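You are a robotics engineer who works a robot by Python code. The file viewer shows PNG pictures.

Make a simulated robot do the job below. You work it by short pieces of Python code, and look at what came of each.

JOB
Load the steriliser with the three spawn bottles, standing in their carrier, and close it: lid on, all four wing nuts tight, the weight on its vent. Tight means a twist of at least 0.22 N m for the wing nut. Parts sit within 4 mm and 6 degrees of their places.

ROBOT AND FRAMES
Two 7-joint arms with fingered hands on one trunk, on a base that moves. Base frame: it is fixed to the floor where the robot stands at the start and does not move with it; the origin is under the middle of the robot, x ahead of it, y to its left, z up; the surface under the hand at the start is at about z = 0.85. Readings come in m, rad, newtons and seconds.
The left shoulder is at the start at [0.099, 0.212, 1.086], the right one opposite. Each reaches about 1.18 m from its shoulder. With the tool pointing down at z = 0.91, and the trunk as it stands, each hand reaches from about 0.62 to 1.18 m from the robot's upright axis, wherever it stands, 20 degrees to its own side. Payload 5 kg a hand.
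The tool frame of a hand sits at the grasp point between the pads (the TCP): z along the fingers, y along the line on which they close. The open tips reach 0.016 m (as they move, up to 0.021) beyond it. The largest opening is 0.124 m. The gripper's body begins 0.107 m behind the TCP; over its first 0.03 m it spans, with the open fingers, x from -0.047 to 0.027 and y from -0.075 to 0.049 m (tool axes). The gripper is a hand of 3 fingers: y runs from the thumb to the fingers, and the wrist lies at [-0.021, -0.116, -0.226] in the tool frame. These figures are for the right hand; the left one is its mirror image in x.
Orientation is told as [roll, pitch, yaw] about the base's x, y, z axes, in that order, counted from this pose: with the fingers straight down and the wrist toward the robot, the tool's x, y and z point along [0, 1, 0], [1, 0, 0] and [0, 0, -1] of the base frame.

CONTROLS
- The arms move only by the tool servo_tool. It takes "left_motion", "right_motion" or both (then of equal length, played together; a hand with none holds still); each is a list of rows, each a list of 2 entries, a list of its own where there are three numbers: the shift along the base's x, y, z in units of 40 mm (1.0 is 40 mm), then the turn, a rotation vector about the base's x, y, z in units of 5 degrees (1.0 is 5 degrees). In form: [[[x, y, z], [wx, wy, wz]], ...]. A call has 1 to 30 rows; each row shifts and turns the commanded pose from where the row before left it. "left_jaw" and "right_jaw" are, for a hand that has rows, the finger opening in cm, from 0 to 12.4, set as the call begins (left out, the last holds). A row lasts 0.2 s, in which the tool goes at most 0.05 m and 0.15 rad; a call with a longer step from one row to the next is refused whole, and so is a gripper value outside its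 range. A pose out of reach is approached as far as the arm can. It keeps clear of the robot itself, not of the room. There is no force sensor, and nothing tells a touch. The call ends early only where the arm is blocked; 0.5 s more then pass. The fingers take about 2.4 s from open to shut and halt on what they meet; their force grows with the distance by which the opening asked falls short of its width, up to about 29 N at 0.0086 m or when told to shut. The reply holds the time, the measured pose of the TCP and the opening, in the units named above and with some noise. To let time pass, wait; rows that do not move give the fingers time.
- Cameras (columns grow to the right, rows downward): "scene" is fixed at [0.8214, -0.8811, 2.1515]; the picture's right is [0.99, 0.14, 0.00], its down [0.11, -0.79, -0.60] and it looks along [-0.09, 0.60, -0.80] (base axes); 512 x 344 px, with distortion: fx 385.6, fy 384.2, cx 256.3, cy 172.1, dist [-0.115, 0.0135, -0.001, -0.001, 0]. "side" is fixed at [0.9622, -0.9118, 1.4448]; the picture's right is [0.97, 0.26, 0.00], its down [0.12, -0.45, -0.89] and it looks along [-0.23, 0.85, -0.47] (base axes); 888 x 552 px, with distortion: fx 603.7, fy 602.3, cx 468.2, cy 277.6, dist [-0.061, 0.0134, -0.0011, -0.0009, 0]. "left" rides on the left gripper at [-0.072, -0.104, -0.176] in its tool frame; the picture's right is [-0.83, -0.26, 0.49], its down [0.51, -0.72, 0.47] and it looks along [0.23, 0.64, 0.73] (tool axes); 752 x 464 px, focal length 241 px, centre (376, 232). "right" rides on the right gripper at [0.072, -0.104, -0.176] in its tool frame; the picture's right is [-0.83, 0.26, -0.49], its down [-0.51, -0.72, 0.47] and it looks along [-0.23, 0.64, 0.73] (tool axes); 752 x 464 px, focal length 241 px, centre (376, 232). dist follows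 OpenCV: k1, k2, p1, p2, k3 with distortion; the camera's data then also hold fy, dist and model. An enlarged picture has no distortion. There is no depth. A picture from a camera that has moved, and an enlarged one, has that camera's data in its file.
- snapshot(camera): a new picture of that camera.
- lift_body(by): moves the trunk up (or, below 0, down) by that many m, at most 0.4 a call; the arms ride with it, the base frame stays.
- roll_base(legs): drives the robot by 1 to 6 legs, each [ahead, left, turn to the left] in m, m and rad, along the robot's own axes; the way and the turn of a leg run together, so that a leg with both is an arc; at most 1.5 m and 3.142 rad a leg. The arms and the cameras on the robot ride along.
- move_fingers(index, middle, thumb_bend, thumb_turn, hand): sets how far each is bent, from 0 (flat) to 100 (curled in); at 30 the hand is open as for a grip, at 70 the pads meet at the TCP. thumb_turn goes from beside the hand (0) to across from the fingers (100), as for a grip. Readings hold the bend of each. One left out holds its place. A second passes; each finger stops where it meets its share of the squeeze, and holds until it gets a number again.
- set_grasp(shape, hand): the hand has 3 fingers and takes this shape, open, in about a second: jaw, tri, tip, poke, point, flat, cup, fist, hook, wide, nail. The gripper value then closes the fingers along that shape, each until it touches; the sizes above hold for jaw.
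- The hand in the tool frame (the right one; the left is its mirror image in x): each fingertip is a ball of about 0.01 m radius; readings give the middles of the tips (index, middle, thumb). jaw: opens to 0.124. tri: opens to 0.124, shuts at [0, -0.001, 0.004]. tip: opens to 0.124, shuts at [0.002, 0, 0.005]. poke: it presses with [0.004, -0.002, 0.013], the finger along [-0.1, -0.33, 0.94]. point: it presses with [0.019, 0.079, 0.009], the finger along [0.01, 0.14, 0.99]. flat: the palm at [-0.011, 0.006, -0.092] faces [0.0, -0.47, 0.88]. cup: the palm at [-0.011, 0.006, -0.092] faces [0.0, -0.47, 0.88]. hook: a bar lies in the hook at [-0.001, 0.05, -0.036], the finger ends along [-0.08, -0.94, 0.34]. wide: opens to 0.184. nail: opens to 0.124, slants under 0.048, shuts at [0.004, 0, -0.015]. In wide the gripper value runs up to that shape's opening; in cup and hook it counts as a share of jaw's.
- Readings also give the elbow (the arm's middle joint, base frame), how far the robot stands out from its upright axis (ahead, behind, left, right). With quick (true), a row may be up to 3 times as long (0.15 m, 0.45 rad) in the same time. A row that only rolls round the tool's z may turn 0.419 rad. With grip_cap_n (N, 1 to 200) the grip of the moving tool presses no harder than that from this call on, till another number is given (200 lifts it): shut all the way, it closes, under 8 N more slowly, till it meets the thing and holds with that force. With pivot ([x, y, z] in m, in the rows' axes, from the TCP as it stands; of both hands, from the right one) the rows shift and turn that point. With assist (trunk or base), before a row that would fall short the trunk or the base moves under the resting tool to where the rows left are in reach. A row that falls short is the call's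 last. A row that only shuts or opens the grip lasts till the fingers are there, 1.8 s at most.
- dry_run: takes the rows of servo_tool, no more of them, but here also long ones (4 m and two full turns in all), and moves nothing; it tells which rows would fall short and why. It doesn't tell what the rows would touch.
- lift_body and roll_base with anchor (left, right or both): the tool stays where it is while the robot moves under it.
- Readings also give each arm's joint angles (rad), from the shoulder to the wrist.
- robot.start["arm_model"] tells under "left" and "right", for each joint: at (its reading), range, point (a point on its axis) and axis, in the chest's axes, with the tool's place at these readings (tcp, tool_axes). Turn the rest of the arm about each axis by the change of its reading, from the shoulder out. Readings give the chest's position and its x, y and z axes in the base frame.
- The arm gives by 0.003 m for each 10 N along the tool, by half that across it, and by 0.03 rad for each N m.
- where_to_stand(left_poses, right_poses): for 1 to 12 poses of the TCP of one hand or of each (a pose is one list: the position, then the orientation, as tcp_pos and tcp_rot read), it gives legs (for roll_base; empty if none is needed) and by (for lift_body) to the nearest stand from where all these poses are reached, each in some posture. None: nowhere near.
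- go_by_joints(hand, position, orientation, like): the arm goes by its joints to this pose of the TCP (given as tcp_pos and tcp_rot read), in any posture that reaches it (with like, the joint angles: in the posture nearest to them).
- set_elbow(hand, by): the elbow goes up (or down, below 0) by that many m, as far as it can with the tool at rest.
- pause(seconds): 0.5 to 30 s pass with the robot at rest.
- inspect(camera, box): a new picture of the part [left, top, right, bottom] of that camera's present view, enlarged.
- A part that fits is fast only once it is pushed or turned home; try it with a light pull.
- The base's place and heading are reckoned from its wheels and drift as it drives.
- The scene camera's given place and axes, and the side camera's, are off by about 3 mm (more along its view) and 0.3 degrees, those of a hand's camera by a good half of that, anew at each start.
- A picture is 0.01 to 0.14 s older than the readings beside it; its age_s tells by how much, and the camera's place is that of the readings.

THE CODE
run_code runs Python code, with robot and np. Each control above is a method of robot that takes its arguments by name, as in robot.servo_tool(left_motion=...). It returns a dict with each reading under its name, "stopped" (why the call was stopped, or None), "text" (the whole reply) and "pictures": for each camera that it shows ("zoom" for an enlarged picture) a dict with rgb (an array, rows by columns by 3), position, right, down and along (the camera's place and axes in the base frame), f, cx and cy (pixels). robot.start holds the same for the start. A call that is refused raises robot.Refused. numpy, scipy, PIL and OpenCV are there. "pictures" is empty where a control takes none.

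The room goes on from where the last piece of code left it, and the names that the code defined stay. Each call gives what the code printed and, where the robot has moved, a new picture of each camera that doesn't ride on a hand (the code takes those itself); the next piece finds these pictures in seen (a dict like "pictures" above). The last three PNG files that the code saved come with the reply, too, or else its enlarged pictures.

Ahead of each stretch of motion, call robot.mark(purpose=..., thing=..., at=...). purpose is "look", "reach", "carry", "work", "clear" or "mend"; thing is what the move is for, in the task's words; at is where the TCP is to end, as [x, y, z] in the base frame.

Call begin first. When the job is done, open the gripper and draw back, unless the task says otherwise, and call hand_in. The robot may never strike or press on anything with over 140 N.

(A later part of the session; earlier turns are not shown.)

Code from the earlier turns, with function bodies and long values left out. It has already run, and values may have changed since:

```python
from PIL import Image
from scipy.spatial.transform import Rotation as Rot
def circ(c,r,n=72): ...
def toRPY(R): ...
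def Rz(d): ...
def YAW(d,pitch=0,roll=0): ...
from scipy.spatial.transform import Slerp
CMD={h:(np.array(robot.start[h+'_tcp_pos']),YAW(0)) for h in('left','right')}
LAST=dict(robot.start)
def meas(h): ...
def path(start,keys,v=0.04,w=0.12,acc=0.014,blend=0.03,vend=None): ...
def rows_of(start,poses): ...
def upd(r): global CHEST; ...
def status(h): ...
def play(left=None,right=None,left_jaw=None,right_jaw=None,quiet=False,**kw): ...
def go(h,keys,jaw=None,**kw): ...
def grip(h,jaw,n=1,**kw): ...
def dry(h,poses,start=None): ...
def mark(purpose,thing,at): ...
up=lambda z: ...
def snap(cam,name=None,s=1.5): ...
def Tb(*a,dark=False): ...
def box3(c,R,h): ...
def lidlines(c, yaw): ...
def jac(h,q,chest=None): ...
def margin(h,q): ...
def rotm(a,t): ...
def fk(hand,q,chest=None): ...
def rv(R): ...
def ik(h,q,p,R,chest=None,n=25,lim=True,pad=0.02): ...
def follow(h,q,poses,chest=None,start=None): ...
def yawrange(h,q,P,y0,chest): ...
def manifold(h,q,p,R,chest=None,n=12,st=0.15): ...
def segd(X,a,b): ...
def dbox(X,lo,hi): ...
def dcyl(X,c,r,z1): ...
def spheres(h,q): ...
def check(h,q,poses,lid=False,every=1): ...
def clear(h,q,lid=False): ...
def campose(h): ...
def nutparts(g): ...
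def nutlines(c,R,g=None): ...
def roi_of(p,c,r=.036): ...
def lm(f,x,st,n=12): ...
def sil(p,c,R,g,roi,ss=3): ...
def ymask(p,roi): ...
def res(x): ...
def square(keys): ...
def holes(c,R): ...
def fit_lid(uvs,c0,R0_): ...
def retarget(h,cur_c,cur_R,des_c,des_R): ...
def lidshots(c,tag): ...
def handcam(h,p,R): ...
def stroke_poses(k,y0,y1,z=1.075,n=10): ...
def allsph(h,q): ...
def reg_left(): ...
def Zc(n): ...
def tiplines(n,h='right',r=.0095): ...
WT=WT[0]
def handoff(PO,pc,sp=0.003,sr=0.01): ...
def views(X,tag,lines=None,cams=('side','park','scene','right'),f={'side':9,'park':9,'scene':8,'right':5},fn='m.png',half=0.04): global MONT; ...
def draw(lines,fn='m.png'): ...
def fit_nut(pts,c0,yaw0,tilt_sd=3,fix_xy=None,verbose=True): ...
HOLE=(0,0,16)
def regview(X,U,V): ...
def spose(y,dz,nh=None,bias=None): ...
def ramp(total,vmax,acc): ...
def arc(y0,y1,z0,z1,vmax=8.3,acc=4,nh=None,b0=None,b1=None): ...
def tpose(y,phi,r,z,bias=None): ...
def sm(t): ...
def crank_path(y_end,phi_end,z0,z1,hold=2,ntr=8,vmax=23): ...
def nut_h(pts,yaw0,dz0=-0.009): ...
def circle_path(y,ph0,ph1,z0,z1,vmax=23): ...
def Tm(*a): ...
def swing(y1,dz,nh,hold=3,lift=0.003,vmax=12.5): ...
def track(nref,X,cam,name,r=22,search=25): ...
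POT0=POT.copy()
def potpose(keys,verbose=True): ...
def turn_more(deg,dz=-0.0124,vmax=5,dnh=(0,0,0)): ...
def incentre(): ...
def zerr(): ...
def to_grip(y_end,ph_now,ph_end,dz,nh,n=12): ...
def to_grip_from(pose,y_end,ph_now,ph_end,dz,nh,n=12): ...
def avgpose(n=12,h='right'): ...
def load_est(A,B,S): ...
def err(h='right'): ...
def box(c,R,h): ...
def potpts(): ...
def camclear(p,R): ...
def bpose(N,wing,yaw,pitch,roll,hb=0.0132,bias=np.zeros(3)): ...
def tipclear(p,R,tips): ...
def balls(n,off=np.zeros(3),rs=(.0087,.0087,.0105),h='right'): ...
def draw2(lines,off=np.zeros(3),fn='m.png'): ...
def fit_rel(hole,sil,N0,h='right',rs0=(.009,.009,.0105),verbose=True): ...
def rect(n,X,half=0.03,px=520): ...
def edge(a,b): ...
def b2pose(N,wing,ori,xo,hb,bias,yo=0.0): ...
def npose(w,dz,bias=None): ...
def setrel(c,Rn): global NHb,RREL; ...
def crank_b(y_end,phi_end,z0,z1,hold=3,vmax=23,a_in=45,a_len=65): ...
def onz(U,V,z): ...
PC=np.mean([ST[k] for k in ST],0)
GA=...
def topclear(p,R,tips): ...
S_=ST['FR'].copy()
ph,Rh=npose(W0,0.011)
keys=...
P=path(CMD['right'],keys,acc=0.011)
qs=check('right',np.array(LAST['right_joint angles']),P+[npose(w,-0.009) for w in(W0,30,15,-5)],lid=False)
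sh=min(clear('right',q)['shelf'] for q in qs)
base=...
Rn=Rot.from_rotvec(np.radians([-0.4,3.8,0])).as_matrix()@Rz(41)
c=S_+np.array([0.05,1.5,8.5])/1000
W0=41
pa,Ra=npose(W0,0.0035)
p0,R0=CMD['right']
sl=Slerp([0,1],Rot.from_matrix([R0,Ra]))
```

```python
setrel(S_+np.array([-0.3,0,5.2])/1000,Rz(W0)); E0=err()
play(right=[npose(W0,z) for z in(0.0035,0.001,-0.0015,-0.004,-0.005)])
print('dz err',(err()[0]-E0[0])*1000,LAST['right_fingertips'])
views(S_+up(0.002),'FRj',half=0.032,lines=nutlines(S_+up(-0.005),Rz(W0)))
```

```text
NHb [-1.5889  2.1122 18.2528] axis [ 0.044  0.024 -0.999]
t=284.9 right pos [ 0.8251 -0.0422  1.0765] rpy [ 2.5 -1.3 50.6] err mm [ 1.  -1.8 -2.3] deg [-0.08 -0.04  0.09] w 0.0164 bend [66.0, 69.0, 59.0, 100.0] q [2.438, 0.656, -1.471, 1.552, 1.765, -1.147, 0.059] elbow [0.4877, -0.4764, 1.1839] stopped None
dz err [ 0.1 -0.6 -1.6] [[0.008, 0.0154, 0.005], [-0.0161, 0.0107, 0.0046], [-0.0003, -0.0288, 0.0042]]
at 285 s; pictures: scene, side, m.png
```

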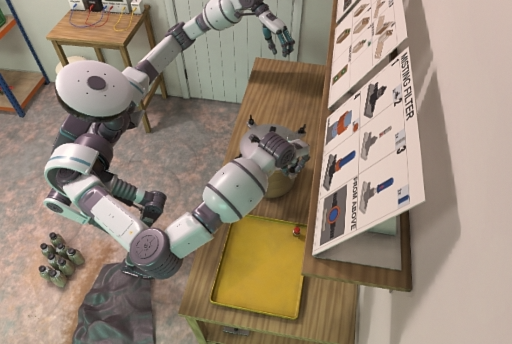

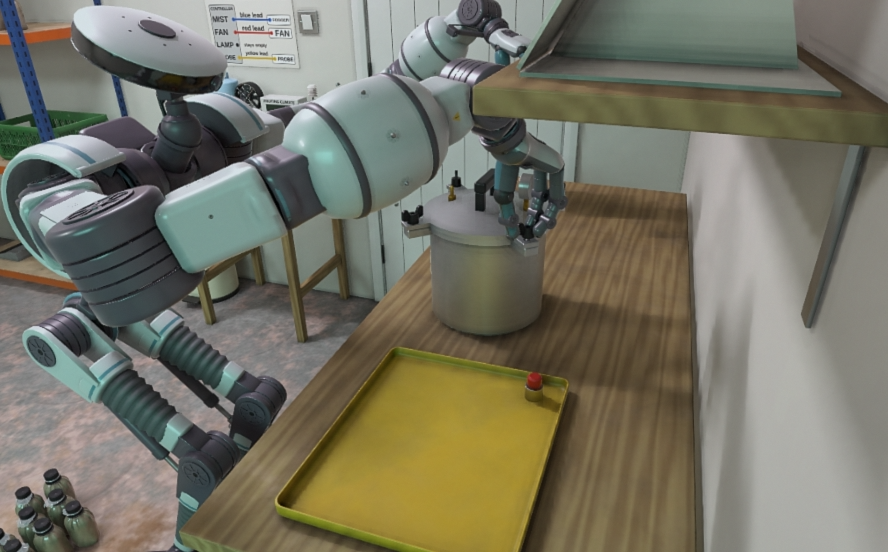

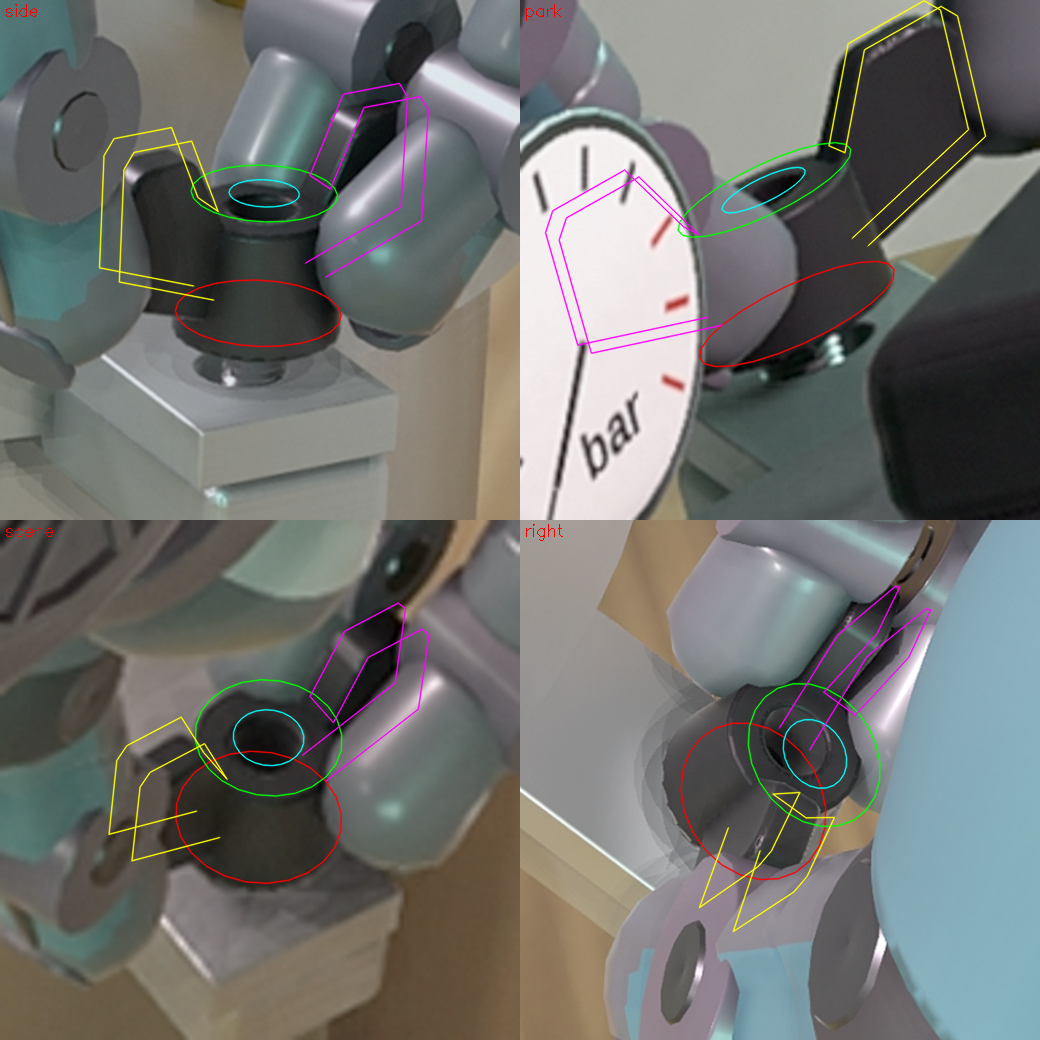

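```python
mark('work','fourth wing nut',npose(-4,-0.008)[0])
a=[npose(W0,-0.007)]+[npose(W0-45*f,-0.0078-0.0004*f) for f in ramp(45,7,3)]
play(right=a)
print('dz err',(err()[0]-E0[0])*1000,LAST['right_fingertips'])
views(S_+up(0.002),'FRk',half=0.04)
Image.fromarray(MONT).save('a.png'); draw2(nutlines(S_+up(-0.0069),Rz(-4)),np.array([.001,.001,-.002]))
```

```text
t=287.3 right pos [ 0.8241 -0.0395  1.076 ] rpy [ 2.7 -1.7  5.4] err mm [ 0.4 -1.1  0.4] deg [ 0.18 -0.29 -0.11] w 0.0165 bend [66.0, 69.0, 60.0, 100.0] q [2.576, 0.616, -1.625, 1.719, 1.339, -1.302, 1.079] elbow [0.479, -0.4598, 1.2331] stopped None
dz err [-0.5109  0.1022  1.1   ] [[0.008, 0.0154, 0.005], [-0.0161, 0.0107, 0.0046], [-0.0005, -0.0278, 0.0028]]
at 287 s; pictures: scene, side, a.png, m.png
```

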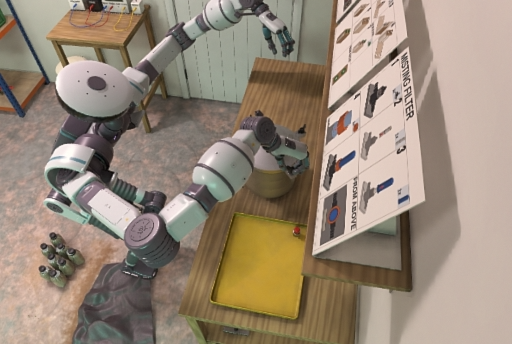

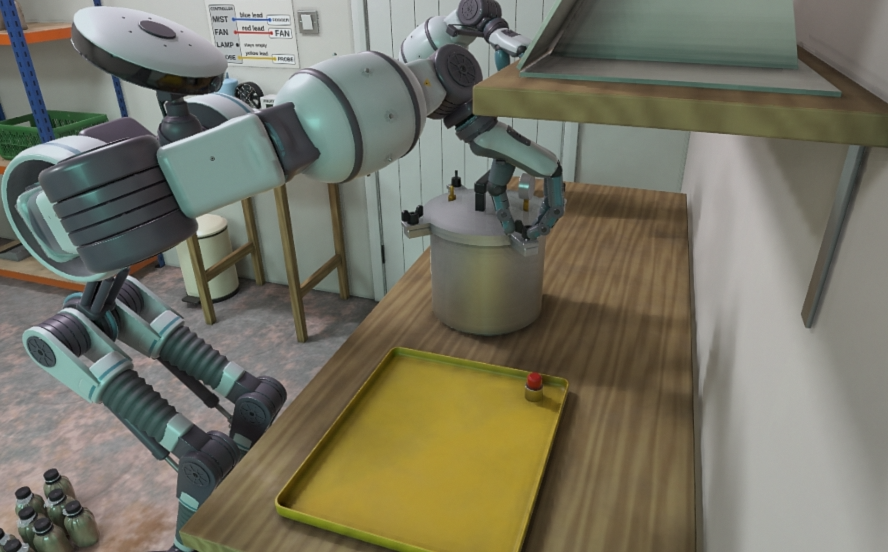

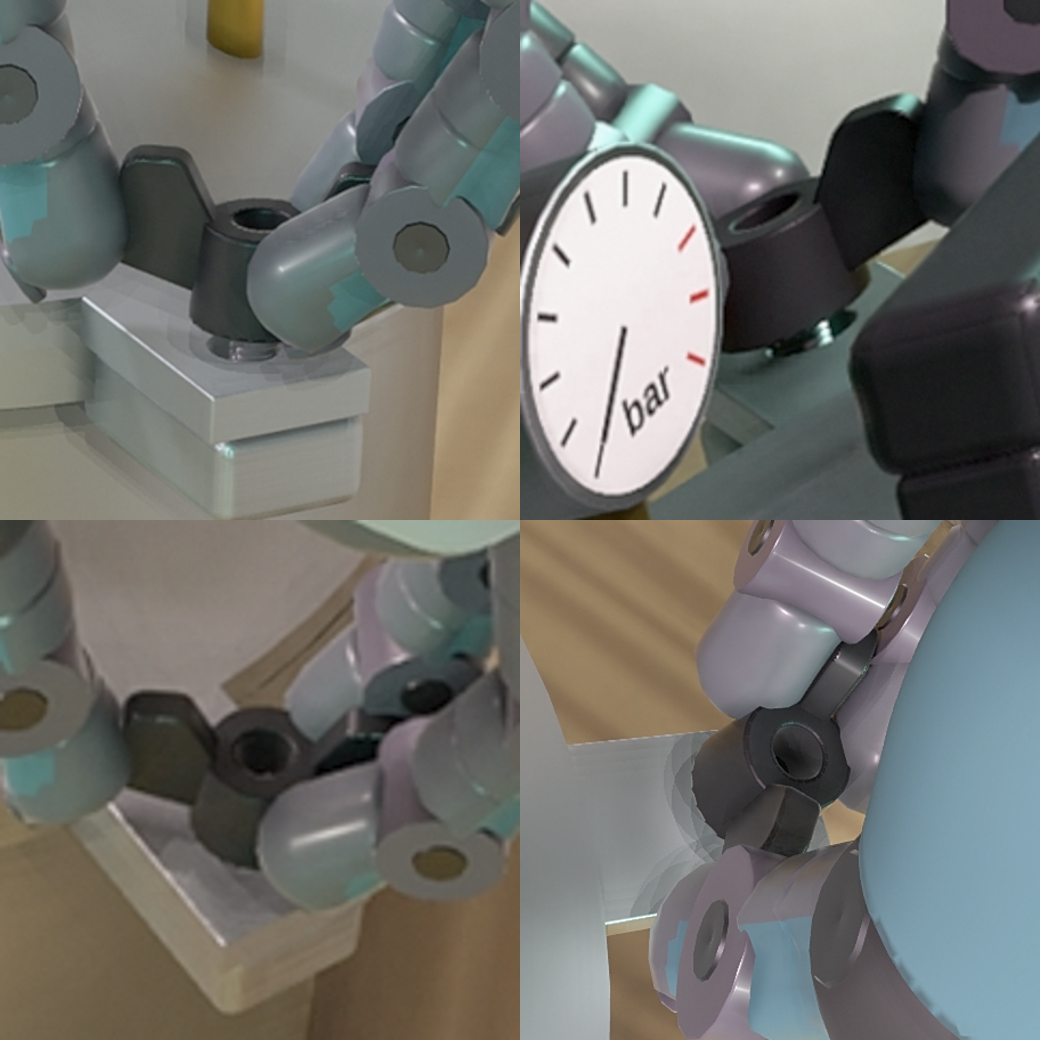

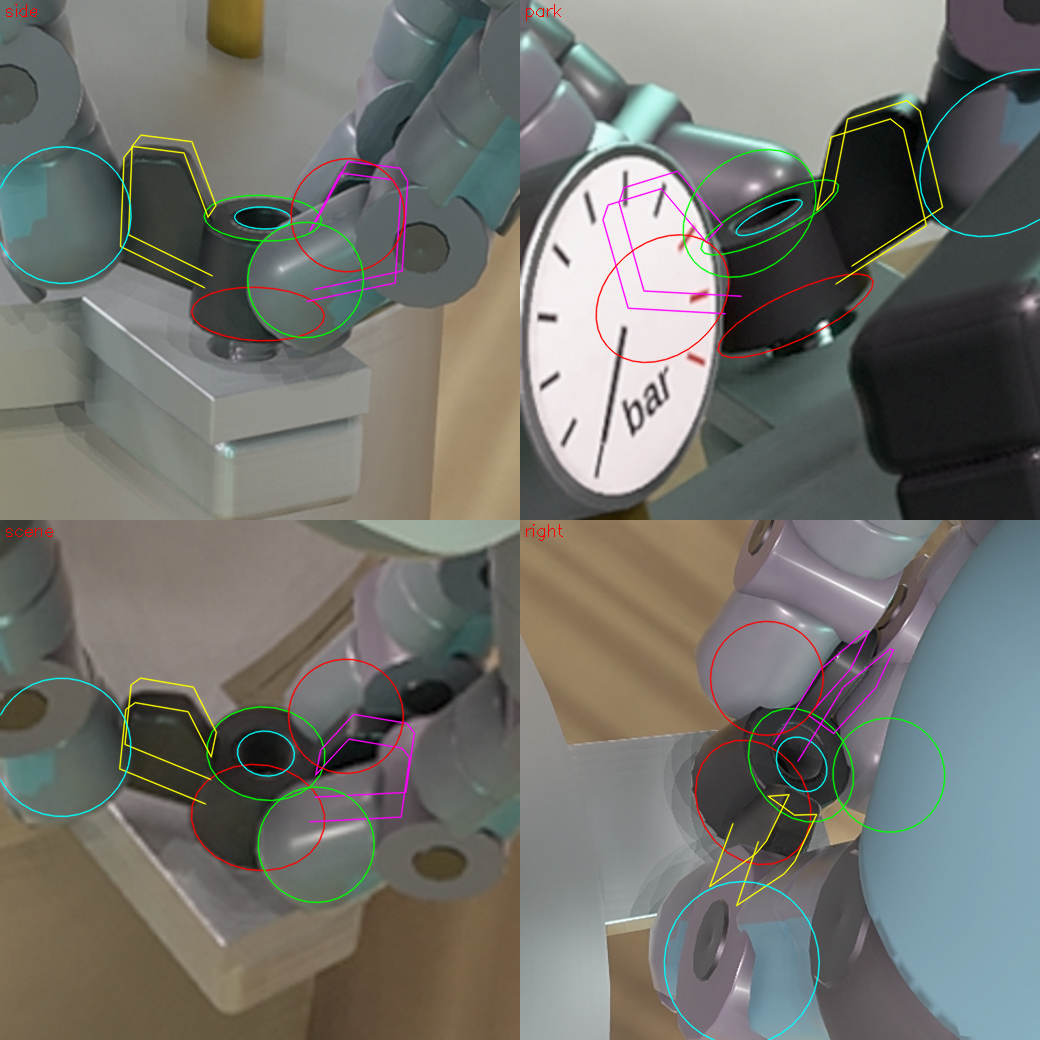

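```python
BIAS=np.array([0.0015,0.0002,-0.001])
P,ph0,r0,zt=crank_b(15,-1010,1.0745,1.071,hold=2); print(len(P),ph0,r0,zt)
qs=check('right',np.array(LAST['right_joint angles']),P); sh=min(clear('right',q)['shelf'] for q in qs)
TIPS7=[[.009,.045,.005],[-.016,.045,.005],[0,-.045,.003],[0,-.058,-.022],[0,-.066,-.05],[0,-.066,-.08]]
tc=min(topclear(*x,TIPS7) for x in P); print(sh,tc)
if sh>0.02 and tc>0.003 and len(P)<=60:
    mark('work','fourth wing nut',P[-1][0])
    play(right=P,right_jaw=7.0)
    print(LAST['right_fingertips'])
    views(S_+up(0.0),'FRl',half=0.035)
    Image.fromarray(MONT).save('a.png'); draw(nutlines(S_+up(-0.0105),Rz(-1035)))
```

```text
60 183.8397735424926 0.04804095622374689 1.0716200293320053
right ik err 0.0002 margin 0.388 {'shelf': 0.06, 'table': 0.288, 'pot': 0.145} qend [ 2.5385  0.4977 -1.6097  1.4969  1.4089 -1.2435  0.7955] elbow [ 0.5121 -0.4091  1.2286]
0.06 0.029306613064583622
t=300.2 right pos [ 0.8775 -0.0079  1.0727] rpy [-0.  -0.1 15.1] err mm [-0.4 -1.1 -3.2] deg [ 0.01 -0.06  0.07] w 0.0691 bend [48.0, 47.0, 48.0, 100.0] q [2.513, 0.503, -1.593, 1.503, 1.389, -1.248, 0.796] elbow [0.5159, -0.4099, 1.2234] stopped None
[[0.0082, 0.0445, 0.0049], [-0.0164, 0.045, 0.0039], [0.0008, -0.0447, 0.0039]]
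at 300 s; pictures: scene, side, a.png, m.png
```

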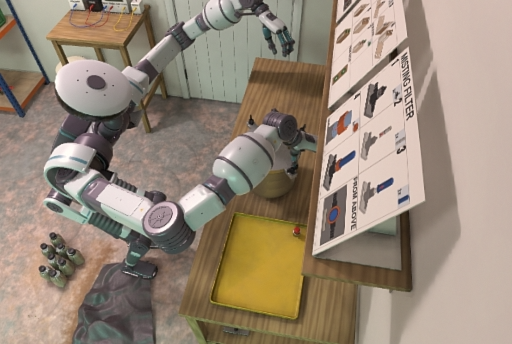

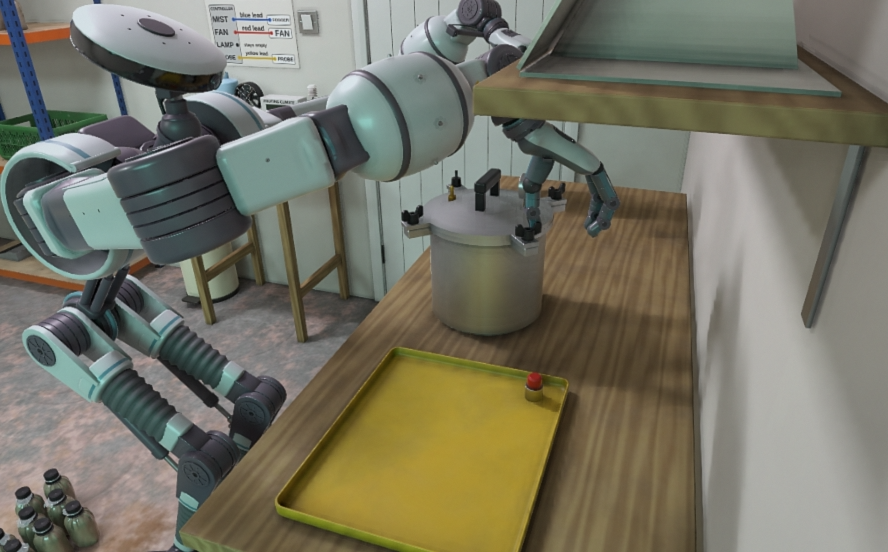

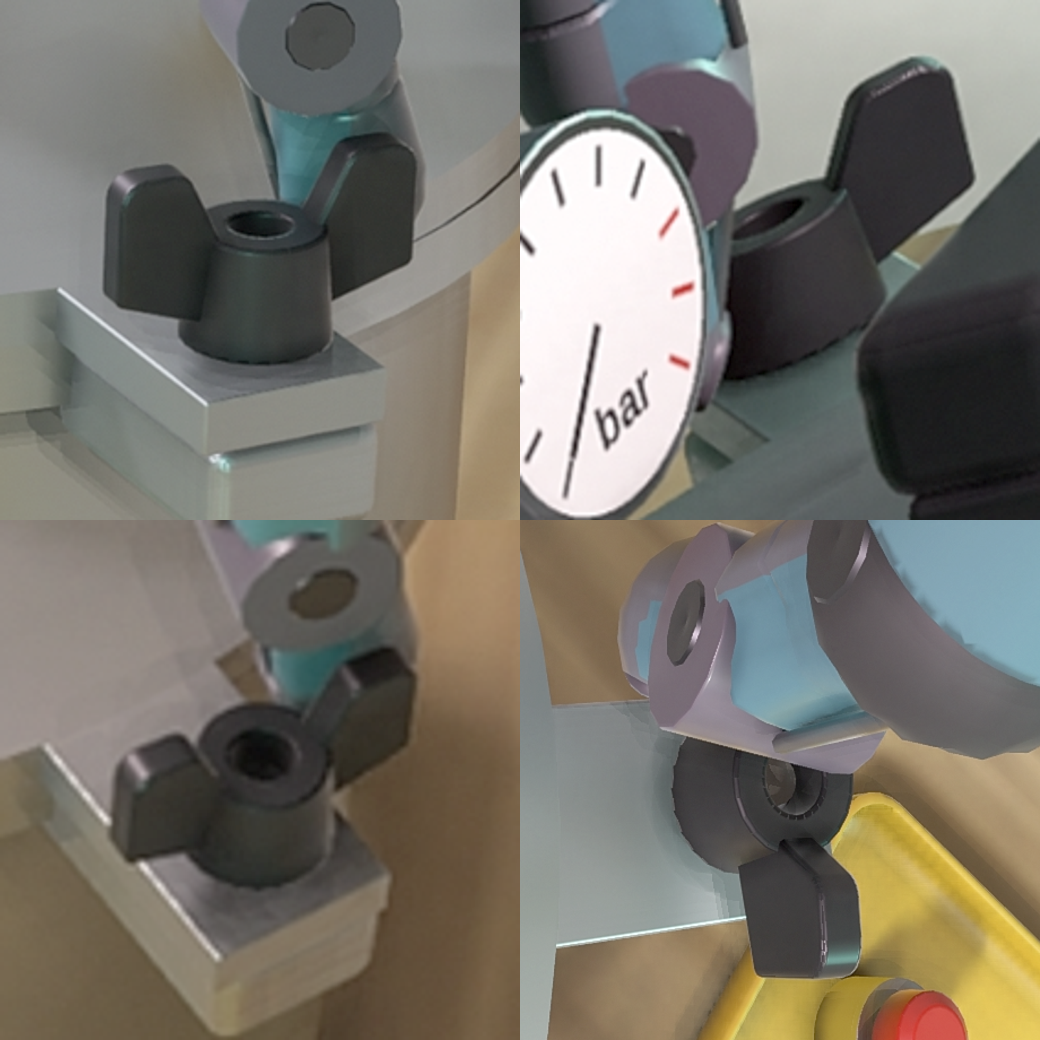

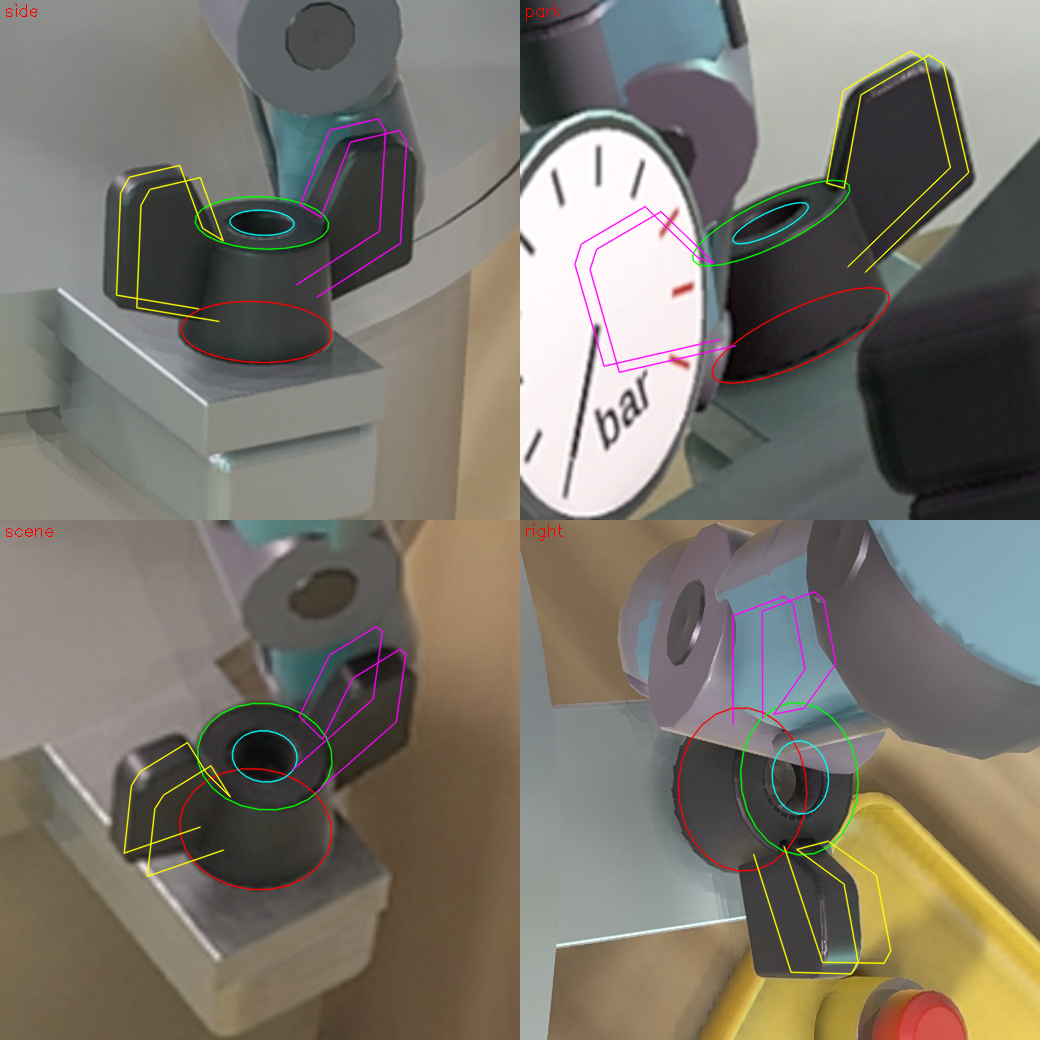

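```python
NHg=np.array([-0.0065,0.0025,0.0180])
C=circle_path(15,-1010,-1413,1.071,1.0698)
BIAS0=BIAS.copy()
G=to_grip_from(C[-1],68,-1413,-1413-135,-0.0120+0.0012,NHg,n=11)
qs=check('right',np.array(LAST['right_joint angles']),C+G); sh=min(clear('right',q)['shelf'] for q in qs)
qs2=check('right',qs[-1],arc(68,-60,-0.012,-0.012,nh=NHg))
GD=np.array([GA[1]+[dx,.022*np.cos(t),.022*np.sin(t)] for t in np.linspace(0,2*np.pi,24) for dx in(-.008,.008)])
FT=[[.009,.045,.005],[.009,.058,-.012],[.009,.068,-.04],[.009,.055,-.065]]
gc=min(np.linalg.norm(np.array([p+BIAS+R@np.array(t) for t in FT])[:,None]-GD[None],axis=2).min()-.012 for p,R in C+G); print(sh,gc)
if sh>0.015 and gc>0.008:
    play(right=C)
    mark('reach','fourth wing nut',G[-1][0])
    play(right=G)
    E0=err()
    views(S_+up(0.0),'FRm',half=0.05)
    Image.fromarray(MONT).save('a.png'); draw2(nutlines(S_+up(-0.012),Rz(-5)),np.array([.0007,.0013,-.002]))
```

```text
right ik err 0.0001 margin 0.437 {'shelf': 0.027, 'table': 0.239, 'pot': 0.144} qend [ 2.3588  0.6135 -1.3683  1.4699  1.865  -1.257  -0.3017] elbow [ 0.5028 -0.4582  1.1612]
right ik err 0.0 margin 0.069 {'shelf': 0.058, 'table': 0.241, 'pot': 0.141} qend [ 2.6049  0.3124 -1.7178  1.4424  1.3874 -1.9377  2.0376] elbow [ 0.5282 -0.3248  1.2678]
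0.027 0.01566548460047105
t=305.4 right pos [ 0.8886 -0.0158  1.0712] rpy [ 0.   0.1 14.7] err mm [-1.5  1.8 -3.5] deg [-0.03  0.11 -0.27] w 0.0705 bend [48.0, 47.0, 47.0, 99.0] q [2.499, 0.503, -1.592, 1.475, 1.388, -1.241, 0.771] elbow [0.5158, -0.4131, 1.2213] stopped None
t=308.3 right pos [ 0.8196 -0.0415  1.0679] rpy [-0.1 -0.3 68.3] err mm [-0.3 -1.5 -3.9] deg [ 0.22 -0.21  0.3 ] w 0.0704 bend [48.0, 47.0, 47.0, 100.0] q [2.344, 0.618, -1.36, 1.477, 1.857, -1.253, -0.305] elbow [0.5009, -0.4617, 1.159] stopped None
at 308 s; pictures: scene, side, a.png, m.png
```

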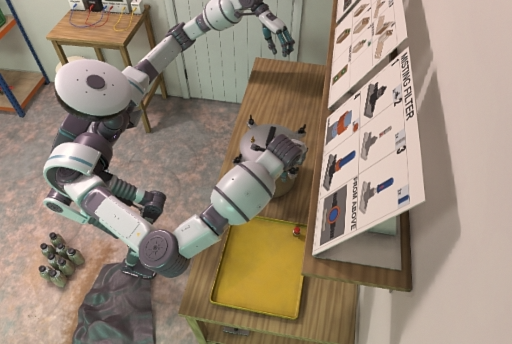

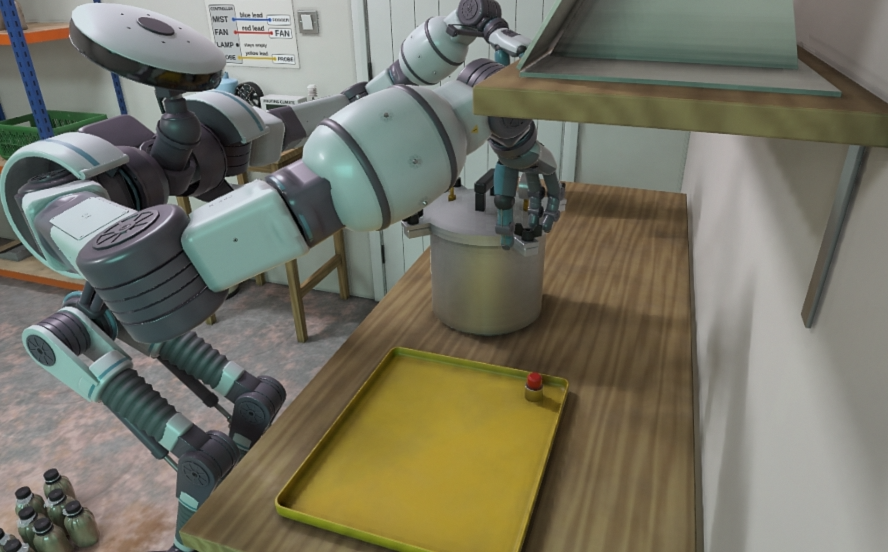

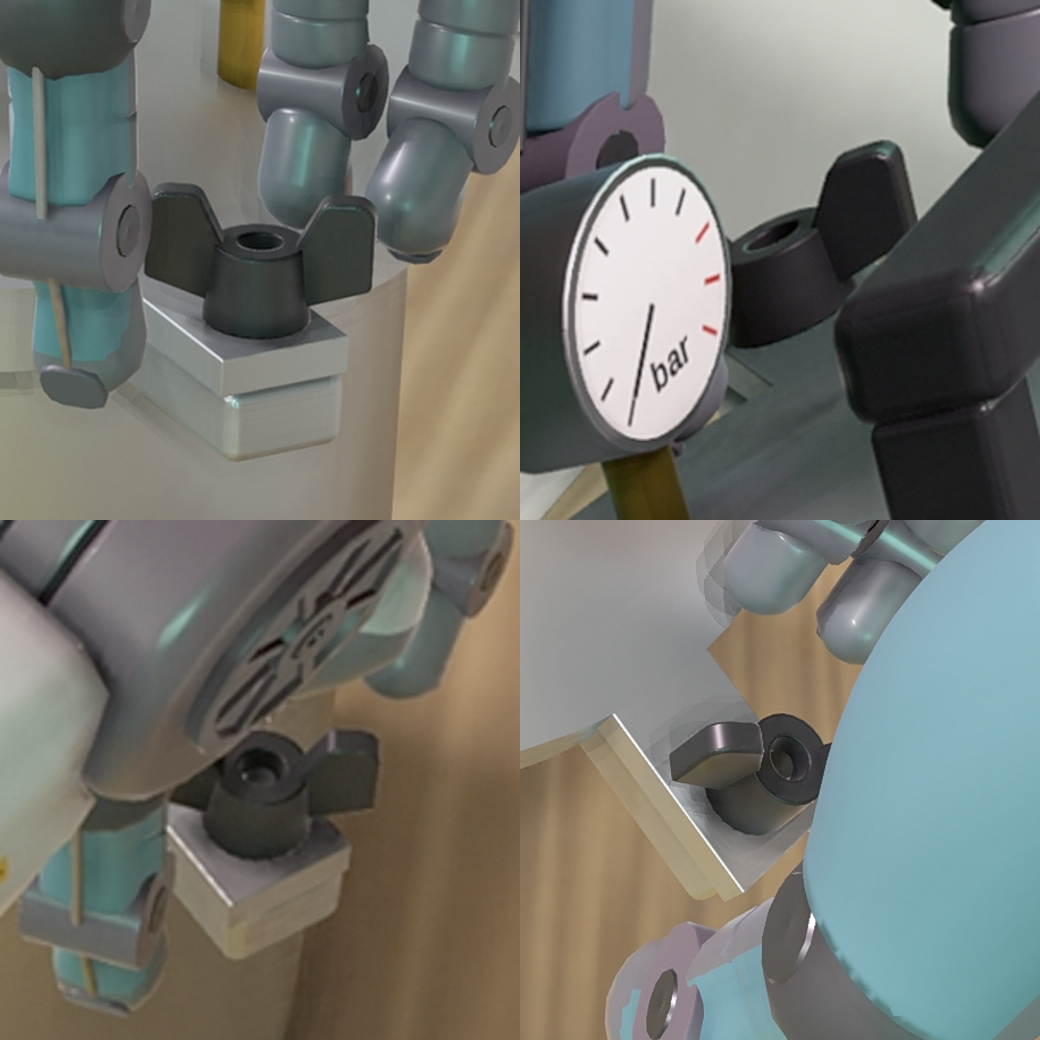

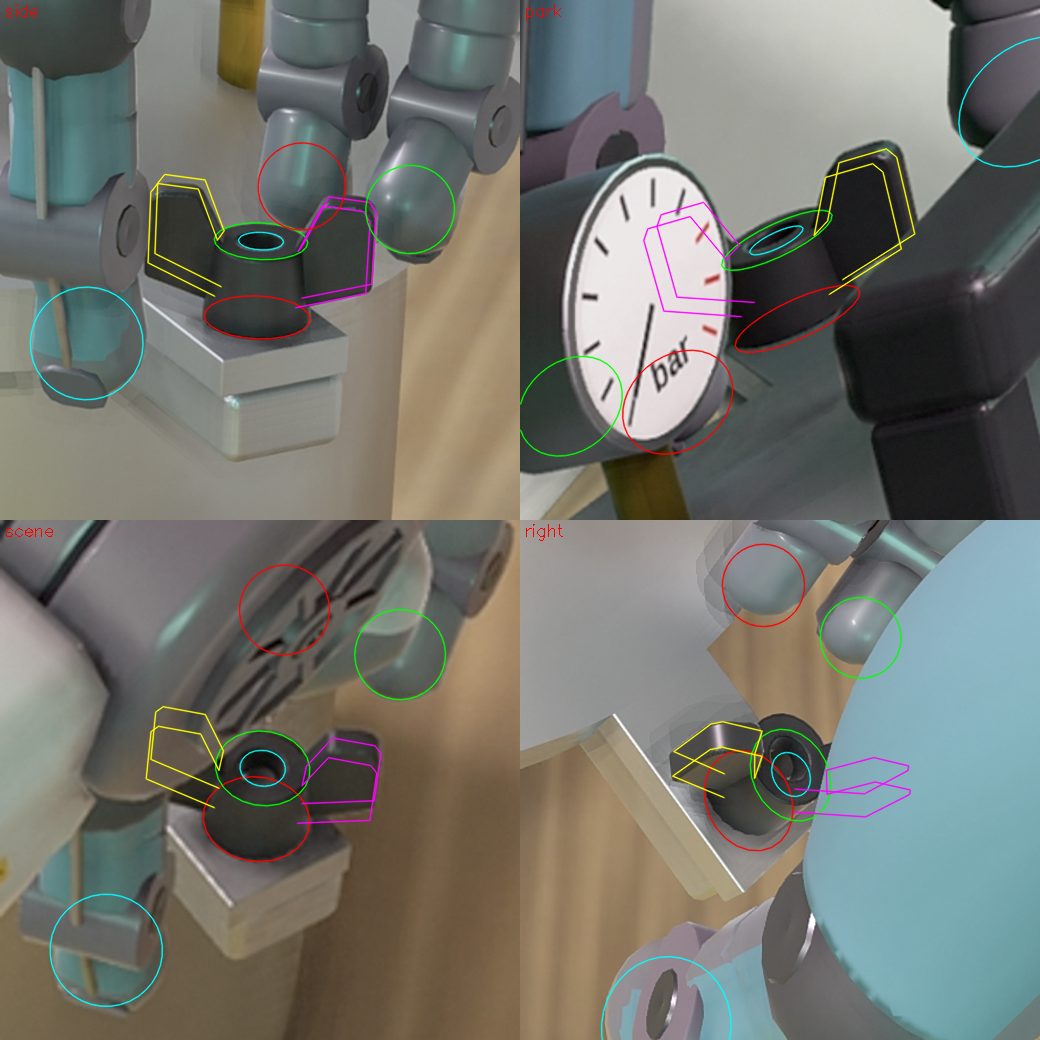

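```python
BIAS=np.array([0.001,-0.0001,-0.0045])
pg,Rg=spose(68,-0.0120,NHg)
mark('work','fourth wing nut',pg)
play(right=[(pg,Rg)],right_jaw=0,grip_cap_n=200,quiet=True)
grip('right',0); print(LAST['right_fingertips'])
turn_more(72,dz=-0.0120,dnh=(-0.0025,0.0015,0))
views(S_,'FRn',lines=nutlines(S_+up(-0.0122),Rz(-55)))
```

```text
t=309.7 right pos [ 0.8207 -0.0409  1.0694] rpy [ 0.   0.1 68.2] err mm [ 0.3 -1.2 -4.7] deg [-0.05  0.02  0.18] w 0.0378 bend [60.0, 57.0, 56.0, 100.0] q [2.346, 0.613, -1.36, 1.47, 1.857, -1.258, -0.305] elbow [0.5031, -0.4594, 1.1576] stopped None
[[0.0074, 0.0256, 0.0049], [-0.0152, 0.0294, 0.0051], [0.0009, -0.0319, 0.0046]]
t=313.8 right pos [ 0.8233 -0.0299  1.0702] rpy [ 0.1 -0.3 -3.2] err mm [-0.7  0.7 -3.9] deg [ 0.04 -0.35  0.79] w 0.0087 bend [72.0, 64.0, 65.0, 100.0] q [2.573, 0.552, -1.635, 1.696, 1.295, -1.428, 1.223] elbow [0.4962, -0.43, 1.2413] stopped None
[[0.0098, 0.0002, 0.0029], [-0.015, 0.0185, 0.0052], [-0.0029, -0.0149, 0.002]] nh [-0.0065  0.0025  0.018 ]
at 314 s; pictures: scene, side, m.png
```

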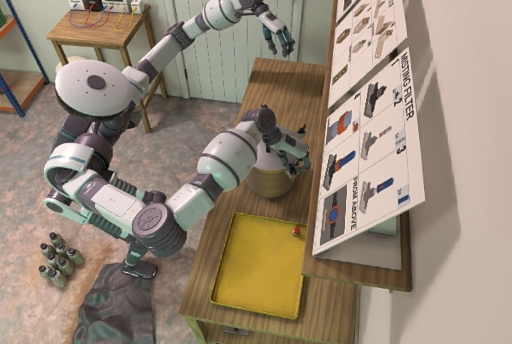

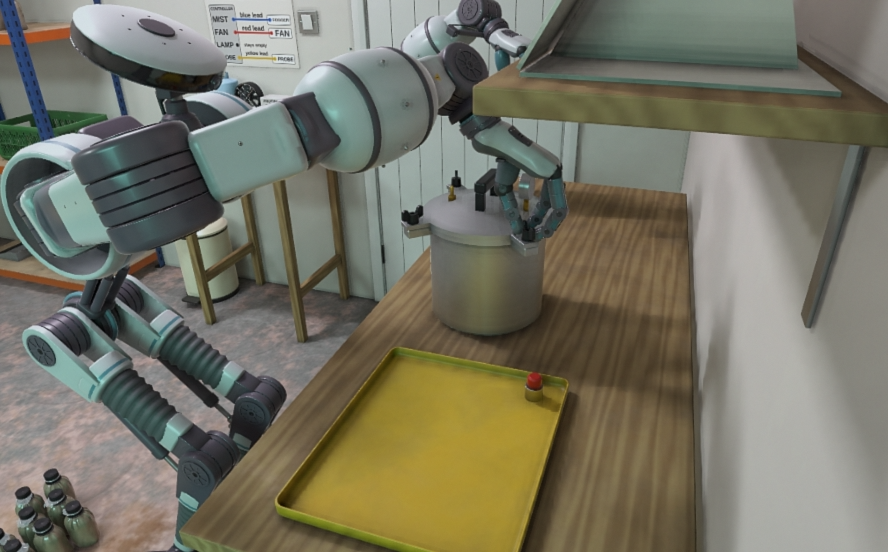

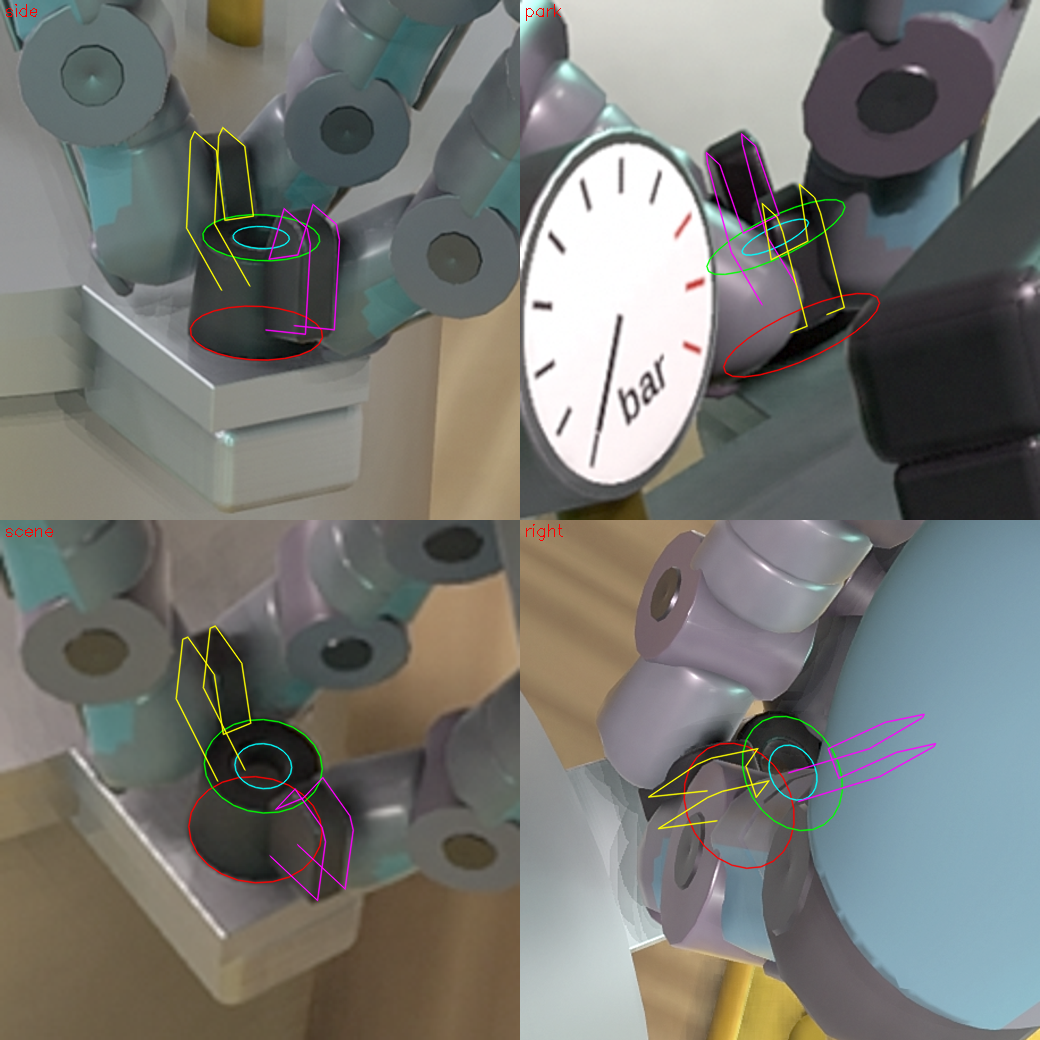

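```python
turn_more(20,dz=-0.0120,vmax=4); A=err()
mark('clear','fourth wing nut',CMD['right'][0]+up(0.05))
grip('right',5.0)
load_est(A,err(),S_)
views(S_,'FRp',lines=nutlines(S_+up(-0.0123),Rz(-73)))
views(WT+up(-0.02),'wt',cams=('side','scene'),half=0.04,fn='a.png')
V0=np.r_[PC[:2]+Rz(1.3)[:2,:2]@(np.array([.668,.083])-POT0[:2]),1.072]
```

```text
t=315.4 right pos [ 0.8265 -0.0299  1.0699] rpy [  0.3  -0.2 -22.8] err mm [-0.9  0.1 -4.2] deg [ 0.19 -0.27  1.2 ] w 0.0087 bend [72.0, 64.0, 65.0, 100.0] q [2.592, 0.473, -1.665, 1.648, 1.274, -1.613, 1.534] elbow [0.511, -0.4002, 1.2548] stopped None
[[0.0098, 0.001, 0.0032], [-0.015, 0.0185, 0.0052], [-0.0024, -0.0146, 0.0021]] nh [-0.009  0.004  0.018]
t=317.3 right pos [ 0.8278 -0.03    1.0701] rpy [  0.    0.2 -23.9] err mm [ 0.4 -0.  -4. ] deg [0.07 0.16 0.11] w 0.0519 bend [54.0, 53.0, 53.0, 100.0] q [2.592, 0.466, -1.665, 1.635, 1.283, -1.627, 1.541] elbow [0.5071, -0.3945, 1.2551] stopped None
spring-back mm [-1.3  0.1 -0.2] deg [ 0.12 -0.43  1.09] F [-8.7  0.7 -0.7] Mz tcp 0.634 Mz stud 0.719
at 317 s; pictures: scene, side, m.png, a.png
```

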